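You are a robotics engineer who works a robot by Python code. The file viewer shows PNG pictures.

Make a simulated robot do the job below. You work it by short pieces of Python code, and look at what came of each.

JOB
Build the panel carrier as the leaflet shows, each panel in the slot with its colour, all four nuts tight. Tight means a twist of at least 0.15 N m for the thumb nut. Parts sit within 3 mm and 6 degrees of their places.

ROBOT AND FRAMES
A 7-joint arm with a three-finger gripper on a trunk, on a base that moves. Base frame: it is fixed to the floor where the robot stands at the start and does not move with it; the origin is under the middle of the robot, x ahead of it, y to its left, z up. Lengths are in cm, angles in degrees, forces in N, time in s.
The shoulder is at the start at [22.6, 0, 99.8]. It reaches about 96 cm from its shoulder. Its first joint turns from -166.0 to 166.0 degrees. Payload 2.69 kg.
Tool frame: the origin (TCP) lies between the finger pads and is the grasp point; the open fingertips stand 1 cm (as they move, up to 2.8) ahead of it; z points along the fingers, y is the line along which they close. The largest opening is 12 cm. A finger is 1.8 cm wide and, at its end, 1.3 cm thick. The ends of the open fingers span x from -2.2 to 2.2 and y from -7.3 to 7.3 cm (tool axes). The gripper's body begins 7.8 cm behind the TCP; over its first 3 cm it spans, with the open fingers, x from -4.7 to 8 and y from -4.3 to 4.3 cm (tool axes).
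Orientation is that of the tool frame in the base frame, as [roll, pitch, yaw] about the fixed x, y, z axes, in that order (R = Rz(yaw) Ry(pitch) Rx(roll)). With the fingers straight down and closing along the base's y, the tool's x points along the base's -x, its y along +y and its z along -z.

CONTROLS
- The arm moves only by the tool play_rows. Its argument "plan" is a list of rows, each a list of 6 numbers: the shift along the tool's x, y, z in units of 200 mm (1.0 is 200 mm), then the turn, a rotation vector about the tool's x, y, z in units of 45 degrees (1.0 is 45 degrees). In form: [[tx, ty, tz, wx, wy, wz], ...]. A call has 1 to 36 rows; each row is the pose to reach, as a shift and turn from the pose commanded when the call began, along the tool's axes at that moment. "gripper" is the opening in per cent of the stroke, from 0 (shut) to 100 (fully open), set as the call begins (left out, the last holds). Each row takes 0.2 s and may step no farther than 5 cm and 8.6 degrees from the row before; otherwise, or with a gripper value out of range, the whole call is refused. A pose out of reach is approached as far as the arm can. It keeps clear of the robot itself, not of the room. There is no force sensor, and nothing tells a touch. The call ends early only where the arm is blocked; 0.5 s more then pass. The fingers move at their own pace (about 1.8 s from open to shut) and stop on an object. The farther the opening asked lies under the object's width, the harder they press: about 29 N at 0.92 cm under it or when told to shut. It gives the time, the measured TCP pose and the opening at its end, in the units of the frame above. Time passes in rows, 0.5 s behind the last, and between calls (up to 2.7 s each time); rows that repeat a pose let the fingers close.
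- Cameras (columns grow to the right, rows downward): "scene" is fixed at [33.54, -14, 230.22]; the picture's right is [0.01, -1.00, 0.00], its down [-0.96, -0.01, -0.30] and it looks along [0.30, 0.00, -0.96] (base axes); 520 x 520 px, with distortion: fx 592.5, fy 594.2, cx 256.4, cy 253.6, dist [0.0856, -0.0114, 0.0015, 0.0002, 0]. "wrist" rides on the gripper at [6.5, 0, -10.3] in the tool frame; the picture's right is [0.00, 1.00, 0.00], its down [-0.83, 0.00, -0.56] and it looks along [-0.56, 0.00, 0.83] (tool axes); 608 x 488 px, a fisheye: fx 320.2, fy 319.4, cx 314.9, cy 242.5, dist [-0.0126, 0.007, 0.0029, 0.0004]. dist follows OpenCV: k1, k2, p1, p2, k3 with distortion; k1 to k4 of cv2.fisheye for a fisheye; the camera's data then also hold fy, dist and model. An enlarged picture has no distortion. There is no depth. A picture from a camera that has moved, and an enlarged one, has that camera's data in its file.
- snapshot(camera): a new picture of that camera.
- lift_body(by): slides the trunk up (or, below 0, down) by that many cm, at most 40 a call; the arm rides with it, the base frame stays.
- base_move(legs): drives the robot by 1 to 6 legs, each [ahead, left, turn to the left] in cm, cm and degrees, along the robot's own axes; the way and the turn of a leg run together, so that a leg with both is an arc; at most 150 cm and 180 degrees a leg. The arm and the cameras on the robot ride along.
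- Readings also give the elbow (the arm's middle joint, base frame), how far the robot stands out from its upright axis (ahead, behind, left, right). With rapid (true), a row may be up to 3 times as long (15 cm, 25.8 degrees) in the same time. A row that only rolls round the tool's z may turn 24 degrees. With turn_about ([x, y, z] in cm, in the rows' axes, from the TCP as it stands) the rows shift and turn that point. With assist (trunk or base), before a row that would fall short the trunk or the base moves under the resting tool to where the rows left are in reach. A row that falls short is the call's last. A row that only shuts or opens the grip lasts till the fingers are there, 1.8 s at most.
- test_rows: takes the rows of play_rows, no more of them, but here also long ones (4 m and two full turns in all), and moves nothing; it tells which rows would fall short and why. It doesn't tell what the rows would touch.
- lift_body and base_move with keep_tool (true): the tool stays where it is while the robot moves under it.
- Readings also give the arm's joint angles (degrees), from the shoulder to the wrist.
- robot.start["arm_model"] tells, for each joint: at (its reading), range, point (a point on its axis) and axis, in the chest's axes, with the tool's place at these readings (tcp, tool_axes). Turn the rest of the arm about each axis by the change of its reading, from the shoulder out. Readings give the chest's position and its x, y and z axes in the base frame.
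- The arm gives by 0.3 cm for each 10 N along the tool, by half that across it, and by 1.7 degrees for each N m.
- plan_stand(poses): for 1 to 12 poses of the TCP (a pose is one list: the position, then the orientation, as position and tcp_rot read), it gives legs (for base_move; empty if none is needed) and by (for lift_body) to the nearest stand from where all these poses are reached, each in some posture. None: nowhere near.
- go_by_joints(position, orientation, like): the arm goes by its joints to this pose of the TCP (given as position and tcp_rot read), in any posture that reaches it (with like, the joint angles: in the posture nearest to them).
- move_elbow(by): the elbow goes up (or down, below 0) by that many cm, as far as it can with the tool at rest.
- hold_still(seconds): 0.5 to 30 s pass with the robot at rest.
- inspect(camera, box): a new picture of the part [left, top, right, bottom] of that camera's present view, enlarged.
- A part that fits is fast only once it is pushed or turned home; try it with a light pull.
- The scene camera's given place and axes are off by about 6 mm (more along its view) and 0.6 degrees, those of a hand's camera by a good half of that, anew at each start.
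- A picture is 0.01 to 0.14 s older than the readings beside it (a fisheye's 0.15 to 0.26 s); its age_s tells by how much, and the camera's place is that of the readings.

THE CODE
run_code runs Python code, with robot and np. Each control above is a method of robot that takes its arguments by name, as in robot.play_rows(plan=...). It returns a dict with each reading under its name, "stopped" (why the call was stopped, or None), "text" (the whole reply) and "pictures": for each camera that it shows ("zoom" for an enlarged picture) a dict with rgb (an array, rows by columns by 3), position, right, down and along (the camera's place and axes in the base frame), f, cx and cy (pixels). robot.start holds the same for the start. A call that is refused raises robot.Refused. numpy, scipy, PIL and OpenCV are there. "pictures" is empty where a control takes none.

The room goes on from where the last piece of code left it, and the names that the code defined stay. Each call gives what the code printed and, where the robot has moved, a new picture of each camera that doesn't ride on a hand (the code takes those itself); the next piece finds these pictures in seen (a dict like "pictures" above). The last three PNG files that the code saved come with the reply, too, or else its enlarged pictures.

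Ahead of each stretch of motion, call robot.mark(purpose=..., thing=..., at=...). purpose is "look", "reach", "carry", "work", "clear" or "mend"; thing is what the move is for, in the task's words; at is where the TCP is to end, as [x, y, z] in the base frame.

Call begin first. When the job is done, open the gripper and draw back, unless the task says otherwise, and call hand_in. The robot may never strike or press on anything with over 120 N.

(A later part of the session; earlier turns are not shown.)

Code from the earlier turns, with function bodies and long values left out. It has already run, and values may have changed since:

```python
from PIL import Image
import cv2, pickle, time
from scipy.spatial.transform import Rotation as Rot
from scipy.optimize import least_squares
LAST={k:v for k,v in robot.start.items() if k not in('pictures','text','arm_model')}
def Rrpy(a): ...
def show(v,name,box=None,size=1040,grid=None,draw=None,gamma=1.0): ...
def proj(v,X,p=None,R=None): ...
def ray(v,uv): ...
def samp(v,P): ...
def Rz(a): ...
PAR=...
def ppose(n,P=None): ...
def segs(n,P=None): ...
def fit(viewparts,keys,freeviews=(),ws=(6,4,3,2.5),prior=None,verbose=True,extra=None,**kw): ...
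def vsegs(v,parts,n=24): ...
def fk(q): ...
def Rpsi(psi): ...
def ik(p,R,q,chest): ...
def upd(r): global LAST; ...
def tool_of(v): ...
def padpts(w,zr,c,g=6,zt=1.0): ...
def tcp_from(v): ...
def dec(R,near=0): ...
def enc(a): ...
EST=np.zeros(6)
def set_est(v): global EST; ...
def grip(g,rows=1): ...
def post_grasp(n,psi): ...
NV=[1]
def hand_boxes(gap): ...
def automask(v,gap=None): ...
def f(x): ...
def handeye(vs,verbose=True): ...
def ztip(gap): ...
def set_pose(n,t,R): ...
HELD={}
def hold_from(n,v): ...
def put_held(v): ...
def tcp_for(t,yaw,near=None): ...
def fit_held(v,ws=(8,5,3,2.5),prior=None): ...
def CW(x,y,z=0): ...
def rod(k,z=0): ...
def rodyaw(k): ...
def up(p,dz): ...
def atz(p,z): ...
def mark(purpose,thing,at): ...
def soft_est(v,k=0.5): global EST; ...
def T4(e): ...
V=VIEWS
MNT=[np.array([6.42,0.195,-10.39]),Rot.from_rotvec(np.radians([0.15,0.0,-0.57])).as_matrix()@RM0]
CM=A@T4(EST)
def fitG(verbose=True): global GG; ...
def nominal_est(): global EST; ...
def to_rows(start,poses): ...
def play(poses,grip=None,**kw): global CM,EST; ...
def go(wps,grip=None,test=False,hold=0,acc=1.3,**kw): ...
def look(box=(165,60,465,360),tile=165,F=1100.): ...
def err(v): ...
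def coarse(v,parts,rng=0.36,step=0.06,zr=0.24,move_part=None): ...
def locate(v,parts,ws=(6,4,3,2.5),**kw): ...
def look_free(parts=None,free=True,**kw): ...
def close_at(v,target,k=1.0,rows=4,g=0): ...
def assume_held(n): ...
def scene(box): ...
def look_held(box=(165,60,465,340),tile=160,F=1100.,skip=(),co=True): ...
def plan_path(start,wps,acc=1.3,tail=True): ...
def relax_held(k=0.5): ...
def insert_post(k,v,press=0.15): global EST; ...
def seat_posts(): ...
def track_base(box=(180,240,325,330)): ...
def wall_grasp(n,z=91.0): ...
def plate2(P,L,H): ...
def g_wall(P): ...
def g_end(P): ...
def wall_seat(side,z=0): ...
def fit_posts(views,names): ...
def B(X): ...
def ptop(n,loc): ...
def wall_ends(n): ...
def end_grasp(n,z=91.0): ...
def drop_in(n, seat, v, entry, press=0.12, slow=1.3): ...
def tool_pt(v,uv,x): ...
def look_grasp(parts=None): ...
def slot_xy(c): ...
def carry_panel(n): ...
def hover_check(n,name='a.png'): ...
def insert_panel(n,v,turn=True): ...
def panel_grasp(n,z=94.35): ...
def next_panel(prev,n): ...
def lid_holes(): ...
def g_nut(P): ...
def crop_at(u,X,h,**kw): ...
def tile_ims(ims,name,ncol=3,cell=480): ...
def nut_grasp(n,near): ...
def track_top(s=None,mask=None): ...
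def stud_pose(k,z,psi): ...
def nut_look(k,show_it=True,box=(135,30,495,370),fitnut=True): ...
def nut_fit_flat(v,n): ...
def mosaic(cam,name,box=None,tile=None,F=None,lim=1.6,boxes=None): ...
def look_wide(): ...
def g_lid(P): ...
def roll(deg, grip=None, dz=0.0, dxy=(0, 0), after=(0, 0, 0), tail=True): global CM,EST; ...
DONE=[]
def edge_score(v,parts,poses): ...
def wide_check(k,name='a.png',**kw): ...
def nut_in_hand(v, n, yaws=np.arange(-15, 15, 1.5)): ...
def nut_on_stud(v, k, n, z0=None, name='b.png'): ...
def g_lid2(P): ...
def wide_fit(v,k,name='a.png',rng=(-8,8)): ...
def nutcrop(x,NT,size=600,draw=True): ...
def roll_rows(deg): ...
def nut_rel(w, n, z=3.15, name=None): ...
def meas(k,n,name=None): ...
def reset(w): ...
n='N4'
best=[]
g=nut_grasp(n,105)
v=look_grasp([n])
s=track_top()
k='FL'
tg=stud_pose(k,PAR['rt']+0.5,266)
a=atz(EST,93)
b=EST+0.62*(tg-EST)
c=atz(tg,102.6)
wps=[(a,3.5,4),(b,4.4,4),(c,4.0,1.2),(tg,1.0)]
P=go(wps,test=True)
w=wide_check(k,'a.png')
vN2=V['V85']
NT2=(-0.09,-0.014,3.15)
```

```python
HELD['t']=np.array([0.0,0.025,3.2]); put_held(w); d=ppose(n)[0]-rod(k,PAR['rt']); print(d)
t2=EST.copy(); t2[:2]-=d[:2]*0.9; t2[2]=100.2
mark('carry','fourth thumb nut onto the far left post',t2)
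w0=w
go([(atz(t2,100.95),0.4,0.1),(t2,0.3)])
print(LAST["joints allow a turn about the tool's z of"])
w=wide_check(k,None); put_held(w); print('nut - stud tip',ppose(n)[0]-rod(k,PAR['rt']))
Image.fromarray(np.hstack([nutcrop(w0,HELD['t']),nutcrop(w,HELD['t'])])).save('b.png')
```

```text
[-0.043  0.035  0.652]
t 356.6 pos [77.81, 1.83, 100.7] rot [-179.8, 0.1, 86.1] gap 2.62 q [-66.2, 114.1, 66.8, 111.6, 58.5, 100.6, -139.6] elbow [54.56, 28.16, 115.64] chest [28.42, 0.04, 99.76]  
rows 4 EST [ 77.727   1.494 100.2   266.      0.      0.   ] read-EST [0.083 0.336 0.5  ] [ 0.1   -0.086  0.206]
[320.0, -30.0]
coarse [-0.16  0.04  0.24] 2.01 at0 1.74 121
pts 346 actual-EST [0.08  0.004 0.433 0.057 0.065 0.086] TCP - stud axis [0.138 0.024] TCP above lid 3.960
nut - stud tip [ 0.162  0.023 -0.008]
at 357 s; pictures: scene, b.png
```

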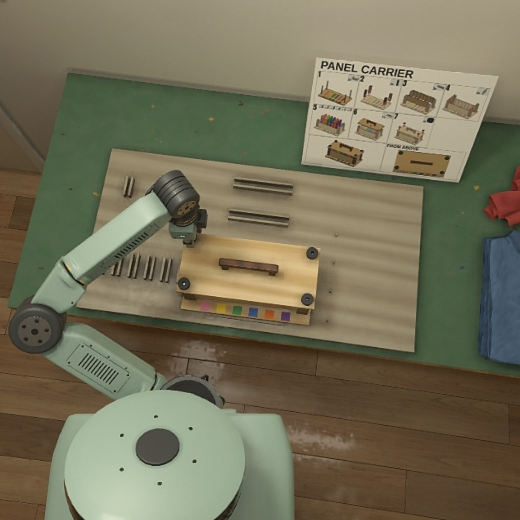

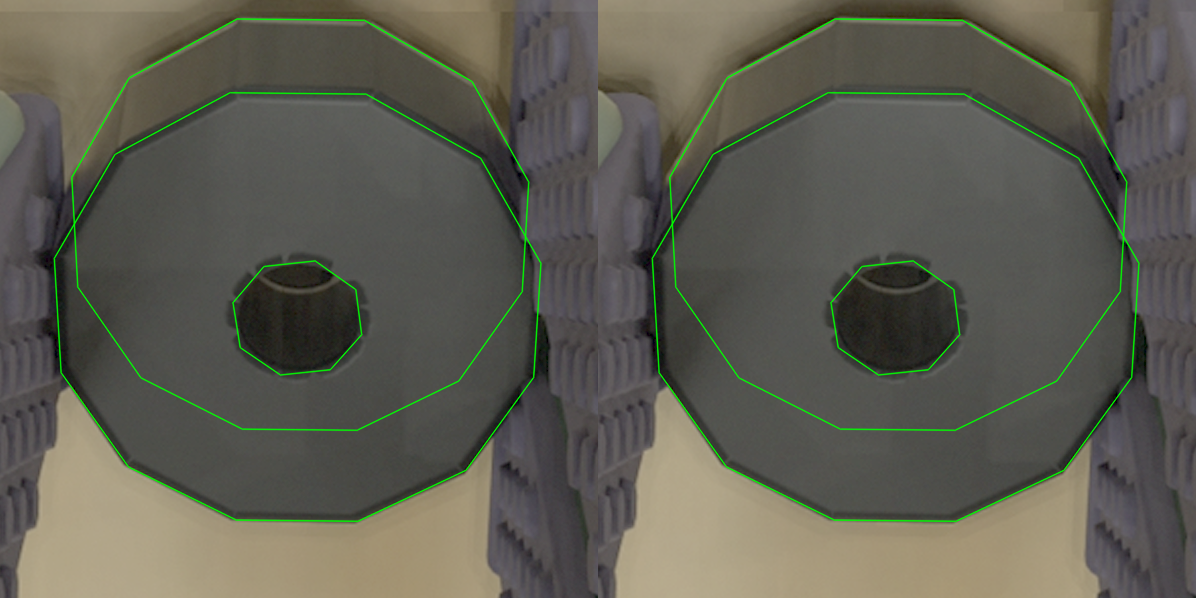

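```python
t3=EST.copy(); t3[:2]-=np.array([0.15,0.02]); t3[2]=100.2
mark('mend','fourth thumb nut onto the far left post',t3)
play(np.array([np.r_[EST[0]-0.05,EST[1],100.7,EST[3:]],atz(t3,100.75),atz(t3,100.6),atz(t3,100.35),t3]))
w=wide_check(k,None); put_held(w); print('nut - stud tip',ppose(n)[0]-rod(k,PAR['rt']))
Image.fromarray(np.hstack([nutcrop(w0,HELD['t']),nutcrop(w,HELD['t'])])).save('b.png')
```

```text
t 357.8 pos [77.39, 1.78, 100.31] rot [-179.8, 0.0, 86.0] gap 2.62 q [-66.5, 114.0, 66.9, 112.3, 58.6, 100.3, -139.8] elbow [54.08, 28.37, 115.58] chest [28.45, 0.04, 99.74]  
rows 5 EST [ 77.577   1.474 100.2   266.      0.      0.   ] read-EST [-0.187  0.306  0.11 ] [0.    0.014 0.2  ]
coarse [0.08 0.   0.16] 3.3 at0 2.2 117
pts 340 actual-EST [ 0.066 -0.005  0.123  0.002  0.057  0.172] TCP - stud axis [-0.029 -0.006] TCP above lid 3.651
nut - stud tip [-0.007 -0.007 -0.317]
at 358 s; pictures: scene, b.png
```

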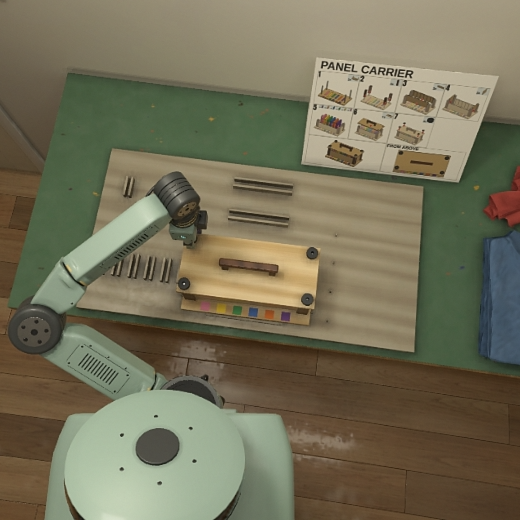

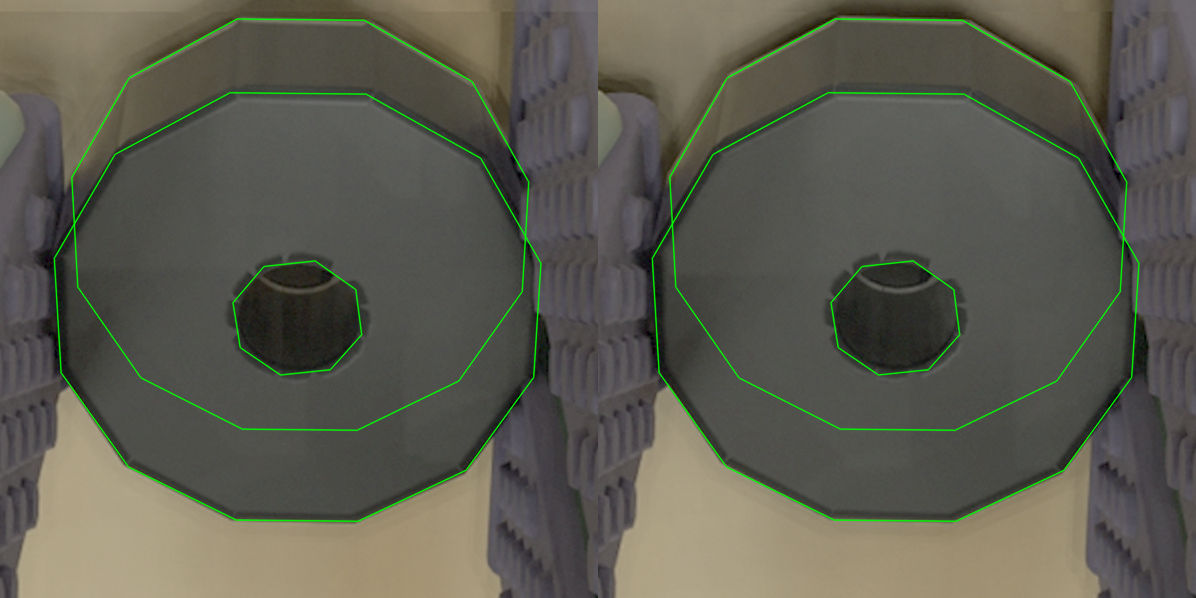

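```python
mark('work','thumb nut on the far left post',atz(EST,100.06))
r=roll(310,dz=-0.14); h,rel=meas(k,n,'a.png')
if 0.2<h<0.5:
    roll(-300,grip=30); h,rel0=meas(k,n,'b.png')
    roll(300,grip=17); h,rel=meas(k,n,'c.png')
```

```text
t 361.4 pos [77.46, 1.64, 100.23] rot [-179.9, 0.1, 136.1] gap 2.62 q [-62.6, 106.0, 62.5, 112.5, 63.5, 107.6, 165.8] elbow [56.89, 29.04, 111.1] chest [28.54, -0.01, 99.78]  
  EST [ 77.577   1.474 100.06  -44.      0.      0.   ] read-EST [-0.117  0.166  0.17 ] [ 0.1   -0.141 -0.003] [10.0, -80.0]
coarse [ 0.12 -0.04  0.24] 3.16 at0 1.72 122
pts 346 actual-EST [ 0.062 -0.01   0.21   5.553 -0.016 -0.069] TCP - stud axis [-0.024 -0.014] TCP above lid 3.598
   nut vs hand -2.6 world yaw30 4.0 score 26.1 (worst 19.8) [ 1.012  2.    -4.   ]
   >>> height 0.392  nut vs hand -2.6  yaw30 3.9
t 365.2 pos [77.49, 1.73, 100.0] rot [180.0, 0.1, 76.1] gap 3.64 q [-67.3, 114.9, 67.9, 113.1, 58.1, 98.5, -129.4] elbow [54.21, 28.36, 116.48] chest [28.45, -0.05, 99.92]  
  EST [ 77.577   1.474 100.06  256.      0.      0.   ] read-EST [-0.087  0.256 -0.06 ] [ 0.1   -0.097  0.024] [310.0, -30.0]
coarse [ 0.12 -0.04 -0.08] 3.2 at0 2.69 109
pts 304 actual-EST [ 0.056 -0.031 -0.112 -1.939 -0.055 -0.086] TCP - stud axis [-0.029 -0.037] TCP above lid 3.276
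   nut vs hand 1.2 world yaw30 0.2 score 30.6 (worst 23.6) [ 1.012  0.    10.   ]
   >>> height 0.396  nut vs hand 1.2  yaw30 0.3
t 369.6 pos [77.6, 1.78, 99.88] rot [-179.9, 0.0, 135.9] gap 2.66 q [-62.5, 105.1, 62.7, 113.1, 64.2, 107.8, 165.5] elbow [57.24, 28.87, 110.91] chest [28.54, -0.05, 99.95]  
  EST [ 77.577   1.474 100.06  -44.      0.      0.   ] read-EST [ 0.023  0.306 -0.18 ] [-0.1   -0.072  0.07 ] [10.0, -80.0]
coarse [ 0.16 -0.04 -0.24] 2.54 at0 1.43 133
pts 338 actual-EST [ 0.182  0.005 -0.223 -0.234  0.068  0.351] TCP - stud axis [0.08  0.004] TCP above lid 3.164
   nut vs hand -1.2 world yaw30 29.6 score 27.6 (worst 19.6) [ 1.025 -2.     6.   ]
   >>> height 0.306  nut vs hand -1.2  yaw30 29.7
at 370 s; pictures: scene, a.png, b.png, c.png
```

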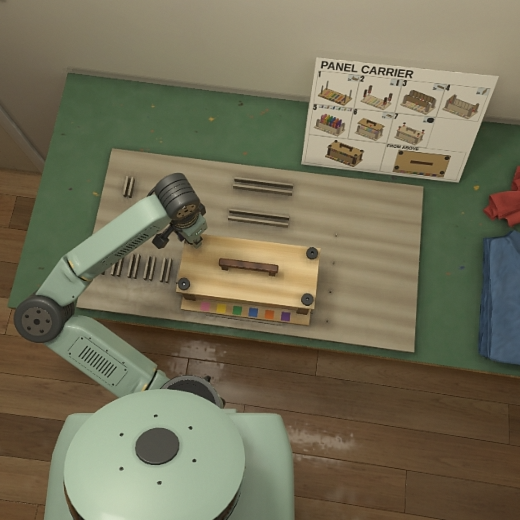

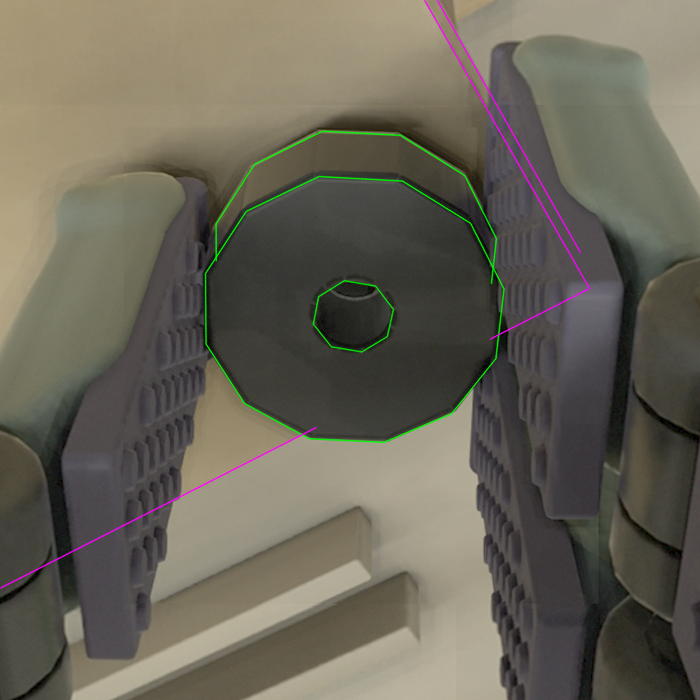

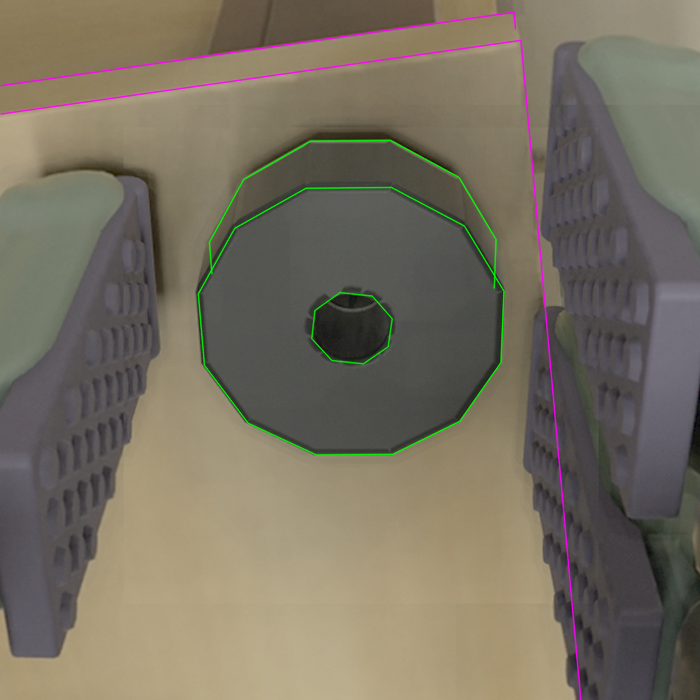

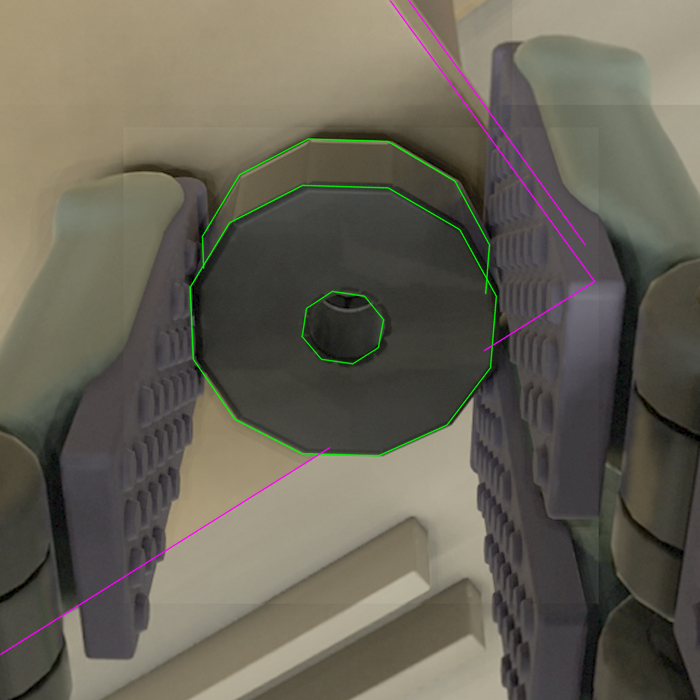

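```python
for i in range(2):
    roll(-300,grip=30); h,rel0=meas(k,n,None)
    roll(300,grip=17); h,rel=meas(k,n,'b.png')
print(robot.test_rows(plan=roll_rows(-330))['text'])
```

```text
t 374.0 pos [77.5, 1.68, 99.82] rot [-179.8, 0.1, 76.2] gap 3.55 q [-67.1, 114.6, 68.0, 112.9, 58.4, 98.8, -129.4] elbow [53.92, 28.4, 116.12] chest [28.53, -0.05, 99.93]  
  EST [ 77.577   1.474 100.06  256.      0.      0.   ] read-EST [-0.077  0.206 -0.24 ] [ 0.2   -0.049  0.218] [310.0, -30.0]
coarse [ 0.08 -0.04 -0.08] 3.03 at0 2.44 108
pts 308 actual-EST [ 0.124 -0.044 -0.034 -0.008 -0.015  0.056] TCP - stud axis [ 0.033 -0.048] TCP above lid 3.353
   nut vs hand -1.2 world yaw30 29.8 score 33.3 (worst 24.0) [ 1.025 -4.    -2.   ]
   >>> height 0.308  nut vs hand -1.2  yaw30 29.9
t 377.9 pos [77.63, 1.68, 99.81] rot [-179.9, -0.1, 136.1] gap 2.65 q [-62.4, 105.3, 62.6, 112.9, 64.0, 107.9, 165.4] elbow [56.92, 28.59, 110.7] chest [28.52, -0.01, 99.81]  
  EST [ 77.577   1.474 100.06  -44.      0.      0.   ] read-EST [ 0.053  0.206 -0.25 ] [ 0.1   -0.003  0.141] [10.0, -80.0]
coarse [ 0.16 -0.04 -0.24] 2.42 at0 1.34 129
pts 327 actual-EST [ 0.14   0.002 -0.222  0.592  0.147  0.078] TCP - stud axis [0.049 0.005] TCP above lid 3.166
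   nut vs hand -1.6 world yaw30 0.0 score 29.1 (worst 20.4) [ 1.025 -4.     4.   ]
   >>> height 0.231  nut vs hand -1.6  yaw30 0.0
t 381.7 pos [77.68, 1.73, 100.06] rot [-180.0, 0.0, 76.1] gap 3.54 q [-66.9, 114.4, 67.7, 112.7, 58.6, 99.2, -129.5] elbow [54.13, 28.39, 116.11] chest [28.49, -0.02, 99.84]  
  EST [ 77.577   1.474 100.06  256.      0.      0.   ] read-EST [0.103 0.256 0.   ] [0.1 0.  0. ] [310.0, -30.0]
coarse [ 0.12 -0.04  0.  ] 3.33 at0 2.58 96
pts 296 actual-EST [ 0.103 -0.07  -0.046 -5.173  0.064  0.012] TCP - stud axis [ 0.014 -0.071] TCP above lid 3.342
   nut vs hand 3.8 world yaw30 29.7 score 33.5 (worst 25.4) [ 1.025 -4.    -6.   ]
   >>> height 0.208  nut vs hand 3.8  yaw30 29.5
t 386.1 pos [77.53, 1.68, 99.95] rot [-179.8, -0.1, 136.0] gap 2.63 q [-62.1, 104.3, 62.1, 113.0, 64.5, 108.7, 165.0] elbow [57.26, 29.07, 110.63] chest [28.56, -0.12, 100.08]  
  EST [ 77.577   1.474 100.06  -44.      0.      0.   ] read-EST [-0.047  0.206 -0.11 ] [ 0.    -0.074  0.211] [10.0, -90.0]
coarse [ 0.    0.04 -0.08] 2.18 at0 1.35 129
pts 354 actual-EST [ 0.049  0.002 -0.137 -0.088 -0.004  0.025] TCP - stud axis [-0.04  -0.002] TCP above lid 3.250
   nut vs hand -1.6 world yaw30 29.3 score 29.2 (worst 20.9) [1.025 2.    2.   ]
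   >>> height 0.146  nut vs hand -1.6  yaw30 29.2
every row is in reach
at 386 s; pictures: scene, b.png
```

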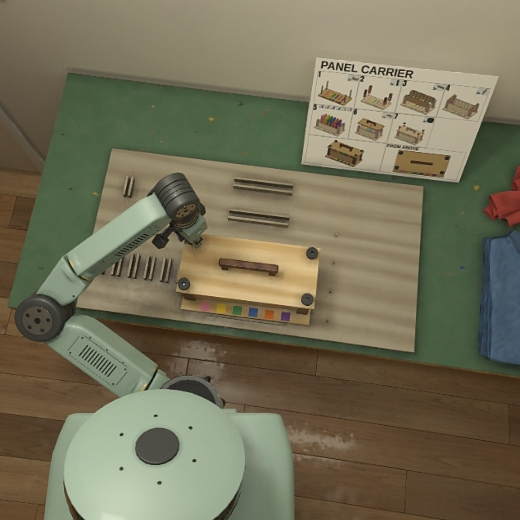

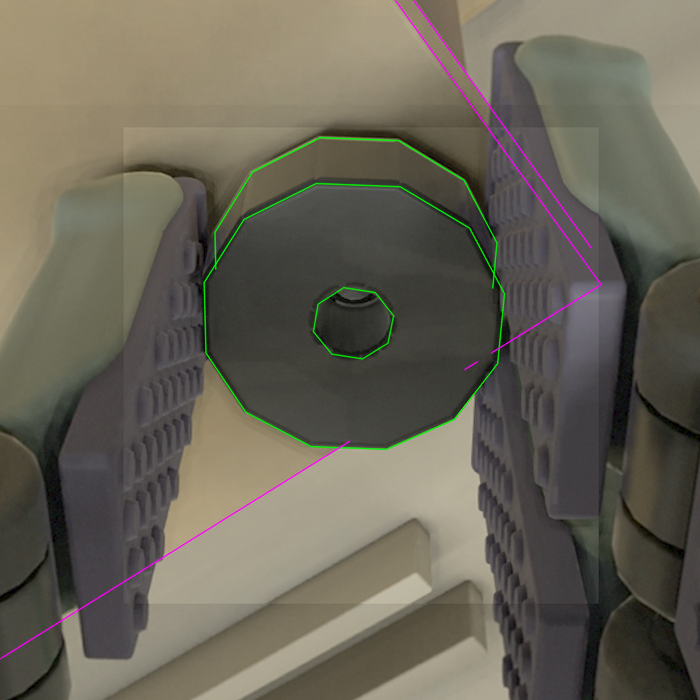

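```python
roll(-330,grip=30); h,rel0=meas(k,n,'a.png')
roll(328,grip=17); h,rel=meas(k,n,'b.png')
```

```text
t 391.1 pos [77.45, 1.75, 99.94] rot [179.9, -0.1, 105.9] gap 3.56 q [-68.1, 116.9, 68.9, 112.9, 57.0, 97.0, -158.1] elbow [53.34, 28.02, 117.16] chest [28.52, 0.03, 99.83]  
  EST [ 77.577   1.474 100.06  286.      0.      0.   ] read-EST [-0.127  0.276 -0.12 ] [-0.1    0.124 -0.069] [340.0, -10.0]
coarse [ 0.04  0.   -0.08] 2.73 at0 1.77 161
pts 447 actual-EST [ 0.09  -0.056 -0.067 -0.044  0.159 -0.023] TCP - stud axis [ 0.003 -0.053] TCP above lid 3.321
   nut vs hand -1.9 world yaw30 29.1 score 31.9 (worst 23.0) [ 1.012  0.    -8.   ]
   >>> height 0.132  nut vs hand -1.9  yaw30 29.4
t 395.3 pos [77.54, 1.71, 100.0] rot [-179.8, 0.0, 138.3] gap 2.65 q [-62.4, 105.3, 62.6, 112.7, 63.9, 108.0, 163.2] elbow [57.21, 28.89, 110.75] chest [28.51, 0.03, 99.87]  
  EST [ 77.577   1.474 100.06  -42.      0.      0.   ] read-EST [-0.037  0.236 -0.06 ] [ 0.3   -0.149  0.133] [10.0, -80.0]
coarse [ 0.08 -0.04 -0.16] 3.07 at0 2.09 122
pts 322 actual-EST [ 0.104 -0.048 -0.09   4.63   0.23  -0.005] TCP - stud axis [ 0.016 -0.042] TCP above lid 3.298
   nut vs hand -3.1 world yaw30 4.6 score 26.6 (worst 20.0) [ 1.025  2.    -8.   ]
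   >>> height 0.088  nut vs hand -3.1  yaw30 4.9
at 395 s; pictures: scene, a.png, b.png
```

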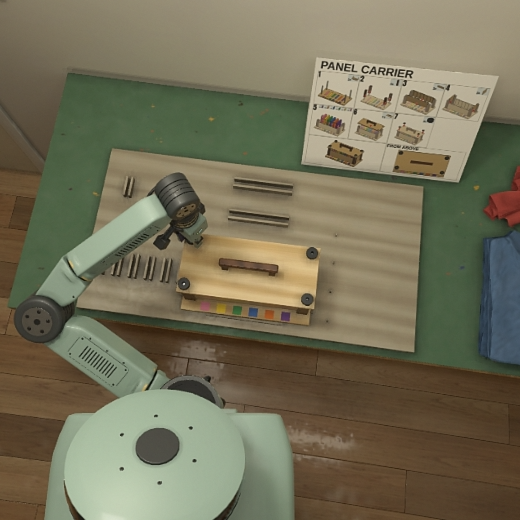

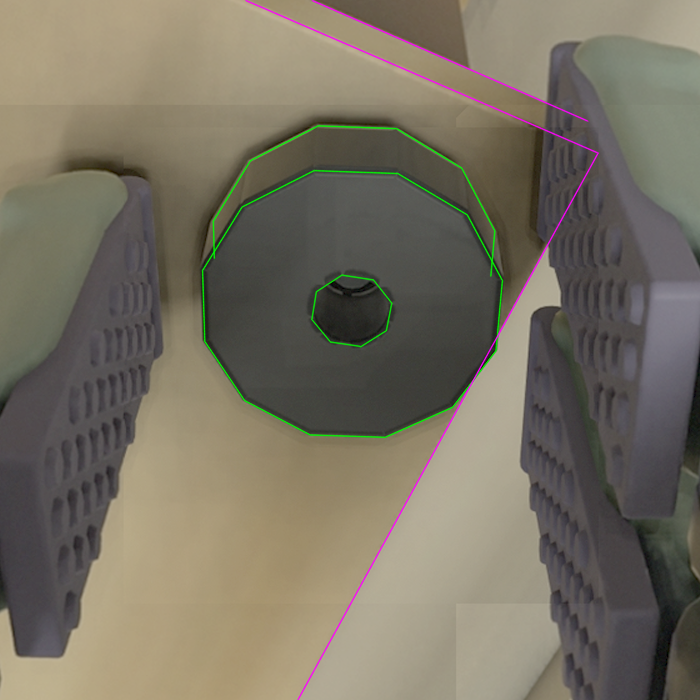

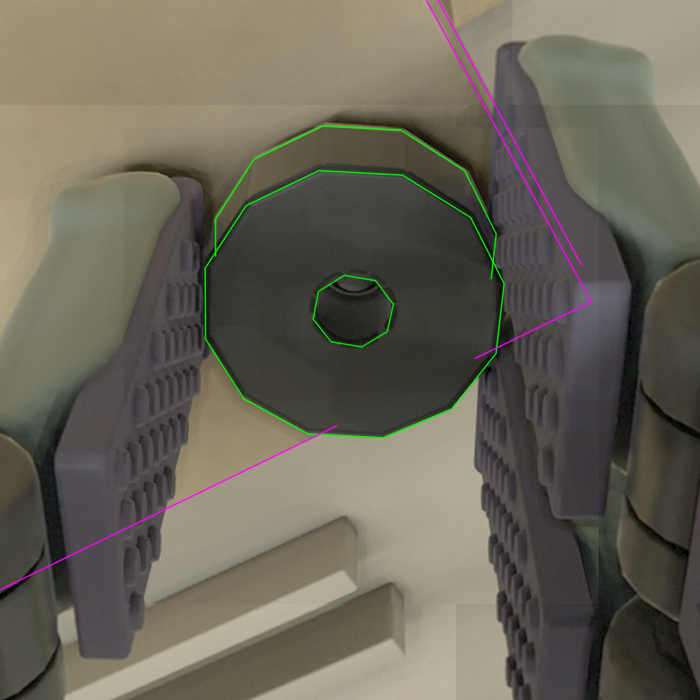

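```python
r=roll(9.5,grip=0); h,rel=meas(k,n,'a.png')
```

```text
t 396.5 pos [77.56, 1.74, 100.0] rot [-179.7, -0.2, 128.7] gap 2.65 q [-61.5, 103.6, 61.6, 112.7, 64.8, 109.8, 172.0] elbow [57.74, 28.87, 109.98] chest [28.5, 0.04, 99.87]  
  EST [ 77.577   1.474 100.06  -51.5     0.      0.   ] read-EST [-0.017  0.266 -0.06 ] [ 0.201 -0.031  0.359] [0.0, -90.0]
coarse [ 0.    0.04 -0.08] 2.59 at0 0.74 139
pts 376 actual-EST [ 0.039  0.023 -0.081  1.176  0.097  0.19 ] TCP - stud axis [-0.057  0.024] TCP above lid 3.306
   nut vs hand 9.1 world yaw30 3.8 score 30.1 (worst 21.0) [ 1.012  2.    -2.   ]
   >>> height 0.081  nut vs hand 9.1  yaw30 3.7
at 397 s; pictures: scene, a.png
```

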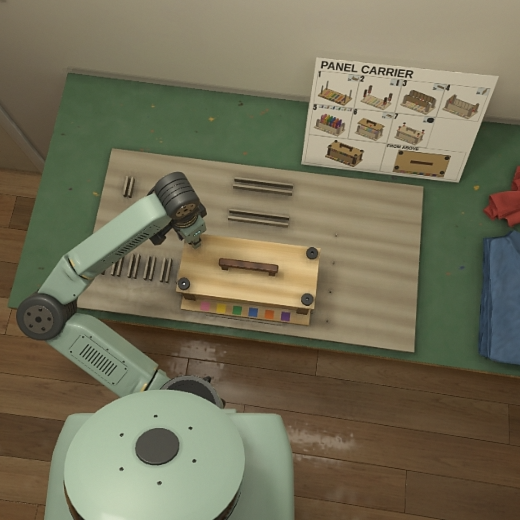

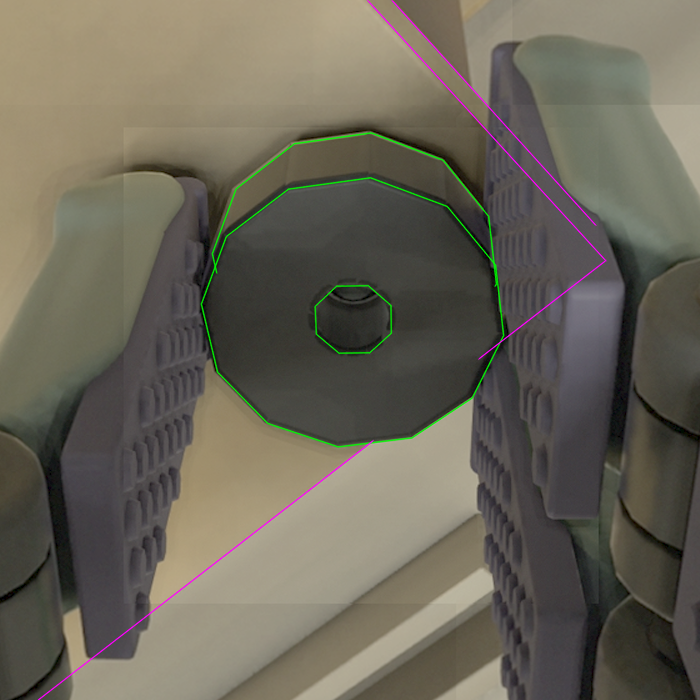

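```python
r0=dict(LAST)
r1=upd(robot.hold_still(seconds=0.5)); w1=wide_check(k,None)
DONE.append('N4')
mark('clear','thumb nut on the far left post',EST); r2=grip(45)
w2=wide_check(k,None)
for ww in (w1,w2):
    fit([(ww,['lid','base'])],[],[ww],ws=(4,3,2.5),prior={ww.name:(0.3,0.25)},maxn=60,verbose=False); p,R=tcp_from(ww); print(np.r_[p,dec(R,EST[3])]-EST)
AM=robot.start['arm_model']; print(AM if len(str(AM))<2500 else str(AM)[:2500])
```

```text
t 397.0 pos [77.56, 1.74, 100.0] rot [-179.7, -0.2, 128.6] gap 2.65 q [-61.5, 103.5, 61.5, 112.7, 64.9, 109.8, 172.1] elbow [57.74, 28.87, 109.98] chest [28.5, 0.04, 99.87]  
coarse [ 0.08  0.   -0.08] 2.37 at0 1.37 141
pts 378 actual-EST [ 0.119  0.012 -0.16   0.019  0.078  0.633] TCP - stud axis [0.006 0.012] TCP above lid 3.228
t 398.0 pos [77.55, 1.75, 99.9] rot [-179.7, -0.2, 128.6] gap 5.44 q [-61.4, 103.5, 61.5, 112.6, 65.0, 109.8, 172.2] elbow [57.74, 28.87, 109.98] chest [28.51, 0.04, 99.87]  
coarse [ 0.04  0.04 -0.16] 1.49 at0 0.92 166
pts 319 actual-EST [ 0.122  0.049 -0.026  0.972  0.169  0.089] TCP - stud axis [0.03  0.053] TCP above lid 3.362
[ 0.085  0.022 -0.126  0.081  0.048  0.39 ]
[ 0.116  0.039 -0.085  0.974  0.125  0.245]
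{'at': [-44.38, 113.75, 50.61, 108.22, 51.43, 115.16, 98.64], 'range': [[-164.0, 164.0], [-66.0, 124.0], [-147.0, 147.0], [2.0, 147.0], [-164.0, 164.0], [-115.0, 115.0], [-172.0, 172.0]], 'point': [[10.0, 0.0, 10.0], [10.0, 0.0, 0.0], [17.06, 6.91, 4.35], [34.81, 20.47, 16.55], [38.96, 11.5, 23.44], [42.27, -10.4, 33.87], [42.28, -10.4, 26.87]], 'axis': [[0.0, 0.0, -1.0], [0.6995, -0.7147, 0.0], [0.6541, 0.6402, 0.4028], [0.6663, -0.2358, -0.7074], [0.1354, -0.8946, 0.4257], [0.9887, 0.1497, 0.0001], [0.0002, -0.0006, -1.0]], 'slides': [False, False, False, False, False, False, False], 'tcp': [42.28, -10.41, 10.33], 'tool_axes': [[-1.0, 0.0005, -0.0002], [0.0005, 1.0, -0.0006], [0.0002, -0.0006, -1.0]]}
at 398 s; pictures: scene, 1530_zoom.png, 1531_zoom.png, 1532_zoom.png
```

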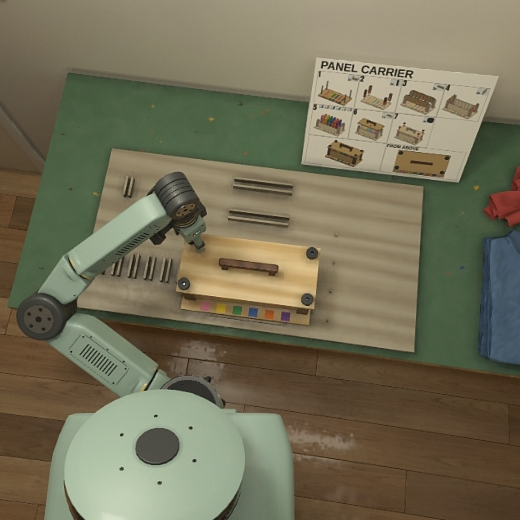

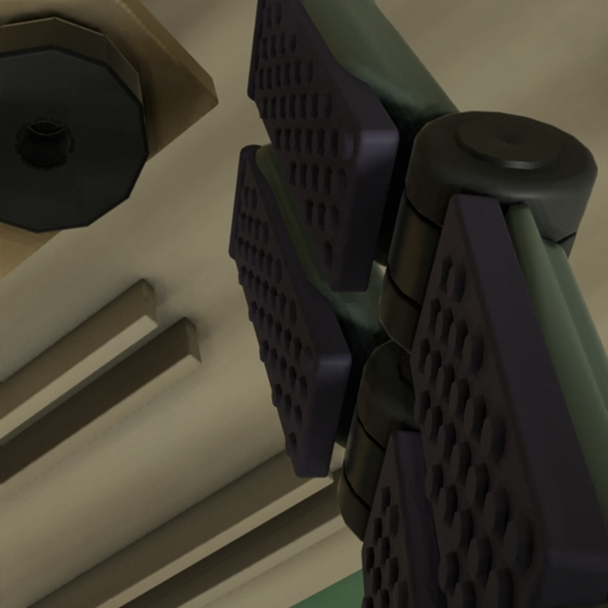

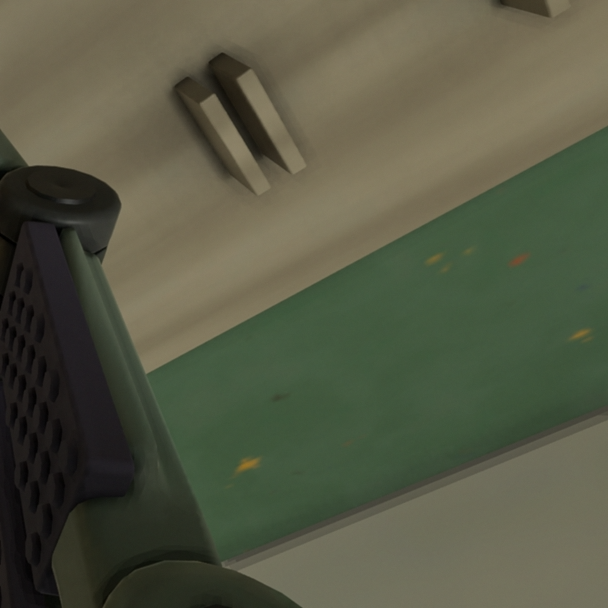

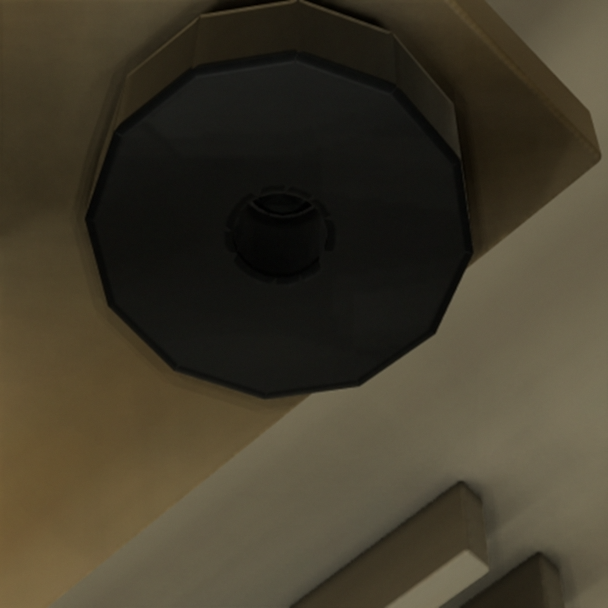

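```python
def refit(ww,p0,R0,ws=(4,3,2.5)):
    ww.p,ww.R=p0.copy(),R0.copy()
    dd=fit([(ww,['lid','base'])],[],[ww],ws=ws,prior={ww.name:(0.3,0.25)},maxn=60,verbose=False); p,R=tcp_from(ww); return np.r_[p,dec(R,ww.est[3])]-ww.est,[len(x['ts']) for x in dd]
R=enc(w1.est[3:]); p0=w1.est[:3]+R@MNT[0]+[0.06,0,-0.08]; R0=R@MNT[1]
print(refit(w1,p0,R0,(8,5,3,2.5))); print(refit(w2,w1.p,w1.R))
def flow(a,b,name=None):
    ga=cv2.cvtColor(a.rgb,cv2.COLOR_RGB2GRAY); gb=cv2.cvtColor(b.rgb,cv2.COLOR_RGB2GRAY)
    m=((~a.mask)&(~b.mask)&(ga>8)&(gb>8)).astype(np.uint8); m=cv2.erode(m,np.ones((61,61),np.uint8))
    pts=cv2.goodFeaturesToTrack(cv2.GaussianBlur(ga,(0,0),1.5),400,0.02,25,mask=m,blockSize=9)
    q,st,e=cv2.calcOpticalFlowPyrLK(ga,gb,pts,None,winSize=(31,31),maxLevel=3)
    pts=pts[st[:,0]==1,0]; q=q[st[:,0]==1,0]
    im=a.rgb.copy()
    for u,u2 in zip(pts,q): cv2.line(im,tuple(u.astype(int)),tuple((u+20*(u2-u)).astype(int)),(255,0,0),4); cv2.circle(im,tuple(u.astype(int)),6,(0,255,0),-1)
    if name: Image.fromarray(im).resize((1400,704)).save(name)
    return pts,q
pts,q=flow(w1,w2,'a.png'); print(len(pts),np.median(np.abs(q-pts),0))
show(w1,'b.png',size=1400,draw=vsegs(w1,['lid','base']),gamma=0.7);
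```

```text
(array([ 0.063,  0.027, -0.108,  0.097,  0.015,  0.224]), [358])
(array([ 0.018,  0.045, -0.202,  0.126, -0.357, -0.232]), [390])
112 [5.184 5.338]
at 398 s; pictures: a.png, b.png
```

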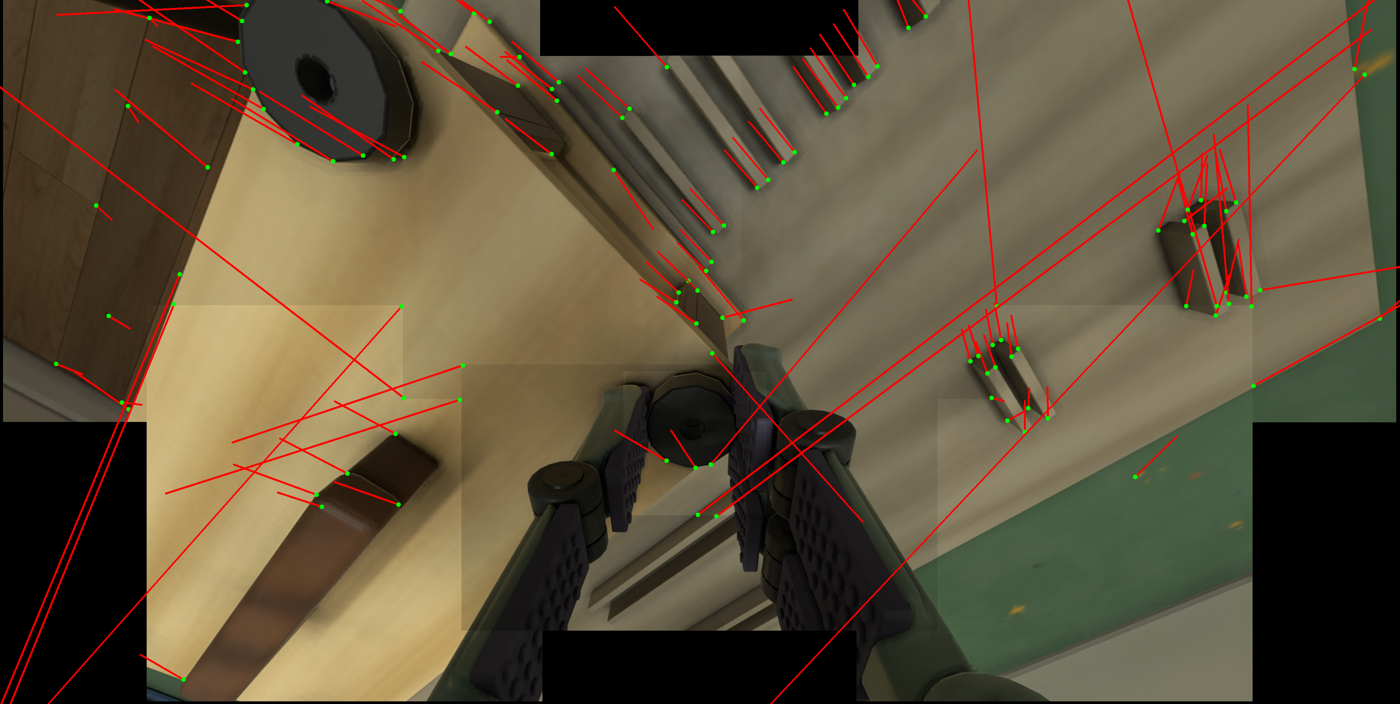

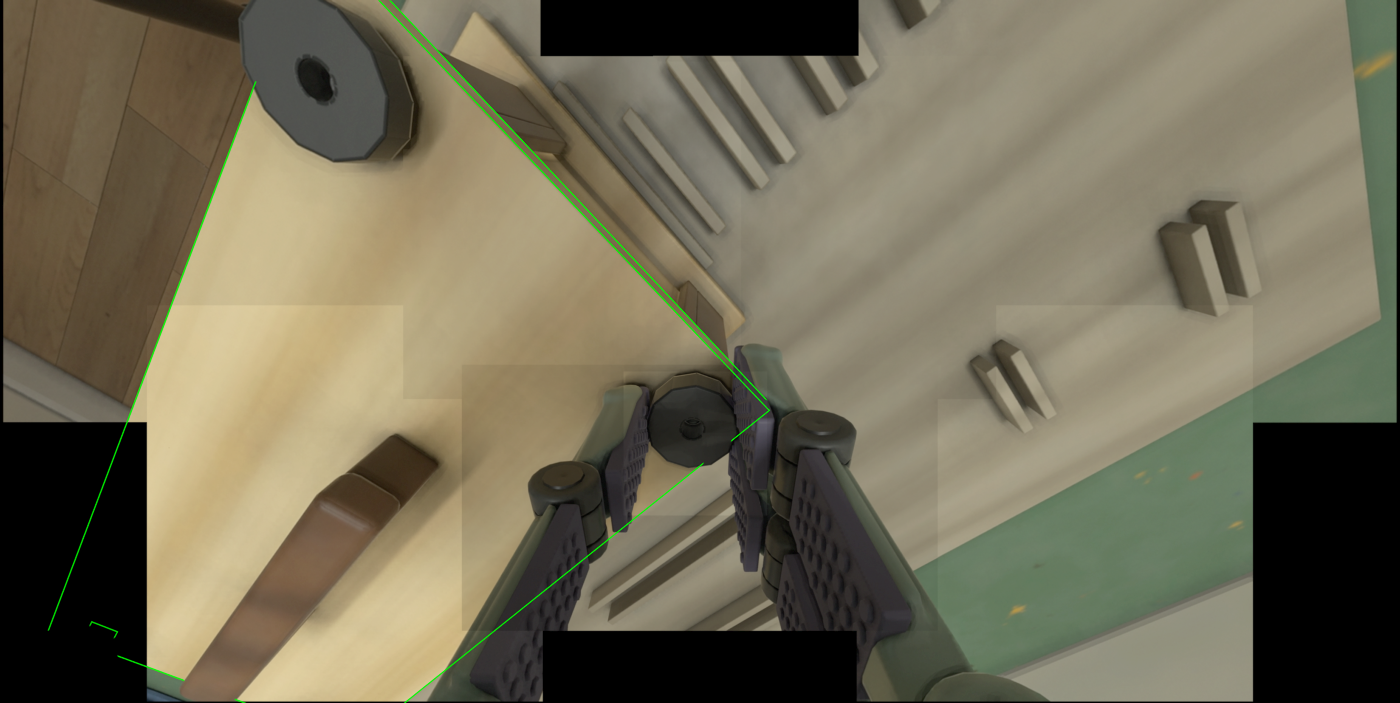

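```python
def roll_seq(angles,grip=None):
    global EST,CM
    R0=enc(EST[3:]); rows=([[0.]*6] if grip is not None else [])+[[0.,0.,0.,0.,0.,float(a/45)] for a in angles]; deg=angles[-1]
    t=robot.test_rows(plan=rows)['text']; assert 'every row is in reach' in t,t
    a=dict(plan=rows); 
    if grip is not None: a['gripper']=float(grip)
    r=upd(robot.play_rows(**a)); D=np.eye(4); D[:3,:3]=Rz(np.radians(deg)); CM=CM@D
    EST=np.r_[EST[:3],dec(R0@Rz(np.radians(deg)),EST[3]-deg)]
    print('  EST',EST,'read-EST',np.array(r['position'])-EST[:3],dec(Rrpy(r['tcp_rot']),EST[3])-EST[3:]); return r
DONE.remove('N4')
mark('work','thumb nut on the far left post',EST)
robot.play_rows  # (turn back while the fingers come in)
rows=[[0.,0.,0.,0.,0.,float(a/45)] for a in (-10,-28,-48,-63,-70)]
r=upd(robot.play_rows(plan=rows,gripper=31.)); R0=enc(EST[3:]); D=np.eye(4); D[:3,:3]=Rz(np.radians(-70)); CM=CM@D; EST=np.r_[EST[:3],dec(R0@Rz(np.radians(-70)),EST[3]+70)]
h,rel0=meas(k,n,'a.png')
r=roll_seq([8,24,42,55,62,64.5,65.4,65.9,66.3,66.7,67.0],grip=0); h,rel=meas(k,n,'b.png'); wA=V['V%d'%NV[0]]
rs=robot.snapshot(camera='wrist'); print({kk:vv for kk,vv in rs['pictures']['wrist'].items() if kk not in('rgb',)}.get('age_s'))
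```

```text
t 399.4 pos [77.72, 1.8, 99.86] rot [179.9, -0.3, -161.4] gap 3.73 q [-66.8, 114.7, 68.1, 112.5, 58.3, 99.1, 108.2] elbow [54.01, 28.13, 115.96] chest [28.53, 0.04, 99.83]  
coarse [ 0.12  0.04 -0.16] 2.78 at0 2.72 64
pts 141 actual-EST [ 0.122  0.14  -0.337 -1.636 -0.183  0.039] TCP - stud axis [0.032 0.129] TCP above lid 3.050
   nut vs hand 1.8 world yaw30 3.6 score 31.7 (worst 23.7) [ 1.012 -8.     0.   ]
   >>> height 0.039  nut vs hand 1.8  yaw30 4.1
t 402.6 pos [77.45, 1.68, 99.8] rot [-179.8, 0.2, 132.0] gap 2.63 q [-62.8, 106.2, 62.8, 112.6, 63.4, 107.2, 170.0] elbow [56.8, 28.82, 111.16] chest [28.48, -0.05, 99.63]  
  EST [ 77.577   1.474 100.06  -48.5     0.      0.   ] read-EST [-0.127  0.206 -0.26 ] [ 0.5   -0.282  0.015]
coarse [ 0.04  0.12 -0.08] 1.44 at0 1.32 137
pts 360 actual-EST [ 0.076 -0.036 -0.105  1.01   0.031 -0.12 ] TCP - stud axis [-0.008 -0.038] TCP above lid 3.283
   nut vs hand -6.0 world yaw30 21.5 score 27.7 (worst 20.2) [ 1.025  2.    -6.   ]
   >>> height 0.087  nut vs hand -6.0  yaw30 21.3
0.201
at 403 s; pictures: scene, a.png, b.png
```

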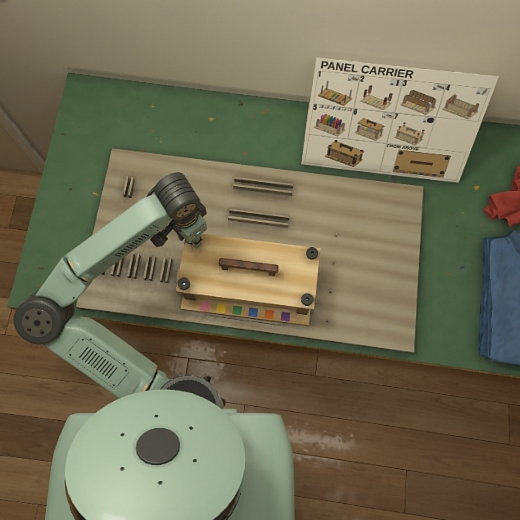

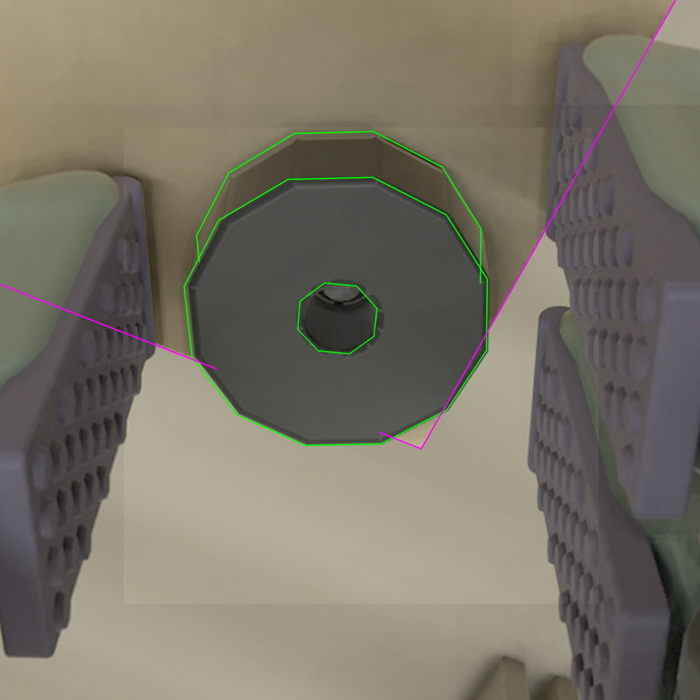

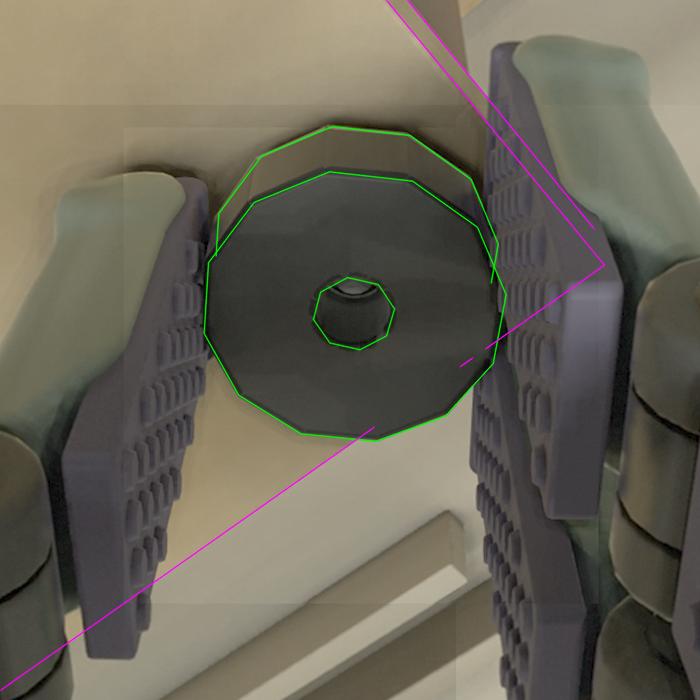

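```python
rA=dict(LAST); DONE.append('N4')
mark('clear','thumb nut on the far left post',EST); r2=grip(45)
wB=look_wide()
def springback(a,b,name=None):
    ga=cv2.cvtColor(a.rgb,cv2.COLOR_RGB2GRAY); gb=cv2.cvtColor(b.rgb,cv2.COLOR_RGB2GRAY)
    def nrm(g):
        g=cv2.GaussianBlur(g.astype(np.float32),(0,0),1.5); m=cv2.GaussianBlur(g,(0,0),25); return np.clip(128+250*(g-m)/(m+8),0,255).astype(np.uint8)
    m=((~a.mask)&(~b.mask)&(ga>8)&(gb>8)).astype(np.uint8); m[900:,1330:2420]=0; m=cv2.erode(m,np.ones((81,81),np.uint8))
    na,nb=nrm(ga),nrm(gb)
    pts=cv2.goodFeaturesToTrack(na,500,0.03,20,mask=m,blockSize=11)
    q,st,e=cv2.calcOpticalFlowPyrLK(na,nb,pts,None,winSize=(27,27),maxLevel=3); bk,st2,e=cv2.calcOpticalFlowPyrLK(nb,na,q,None,winSize=(27,27),maxLevel=3)
    ok=(st[:,0]==1)&(np.linalg.norm(bk-pts,axis=2)[:,0]<0.5)&(np.linalg.norm(q-pts,axis=2)[:,0]>0.2); pts=pts[ok,0].astype(float); q=q[ok,0].astype(float)
    X=[]
    Rm=a.R if True else None
    for u in pts:
        d=ray(a,u); c=a.p+d*(96.67-a.p[2])/d[2]; cb=B(c)
        if abs(cb[0])<7.4 and abs(cb[1])<16.1: X.append(c); continue
        c=a.p+d*(84.4-a.p[2])/d[2]; cb=B(c)
        X.append(c if cb[0]>-15 else a.p+d*(0-a.p[2])/d[2])
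    X=np.array(X); p0,R0=tcp_from(a); import copy; t=copy.copy(a)
    def f(x):
        Rn=Rot.from_rotvec(np.radians(x[3:])).as_matrix()@R0; t.p=p0+x[:3]+Rn@MNT[0]; t.R=Rn@MNT[1]; t.cx,t.cy=b.cx,b.cy; return (proj(t,X)-q).ravel()
    s_=least_squares(f,np.zeros(6),loss='cauchy',f_scale=0.7); res=np.linalg.norm(f(s_.x).reshape(-1,2),axis=1)
    print(len(X),'pts, inliers',(res<1.5).sum(),'shift',s_.x[:3],'turn',s_.x[3:])
    if name:
        im=a.rgb.copy()
        for u,u2,e in zip(pts,q,res): cv2.line(im,tuple(u.astype(int)),tuple((u+10*(u2-u)).astype(int)),(0,255,0) if e<1.5 else (255,0,0),4)
        Image.fromarray(im).resize((1400,704)).save(name)
    return s_.x
```

```text
t 403.6 pos [77.58, 1.76, 99.86] rot [-179.7, 0.2, 131.4] gap 5.44 q [-62.9, 106.0, 62.7, 112.6, 63.5, 107.4, 170.6] elbow [56.91, 28.81, 111.17] chest [28.49, -0.03, 99.63]  
at 404 s; pictures: scene, 1567_zoom.png, 1568_zoom.png, 1569_zoom.png
```

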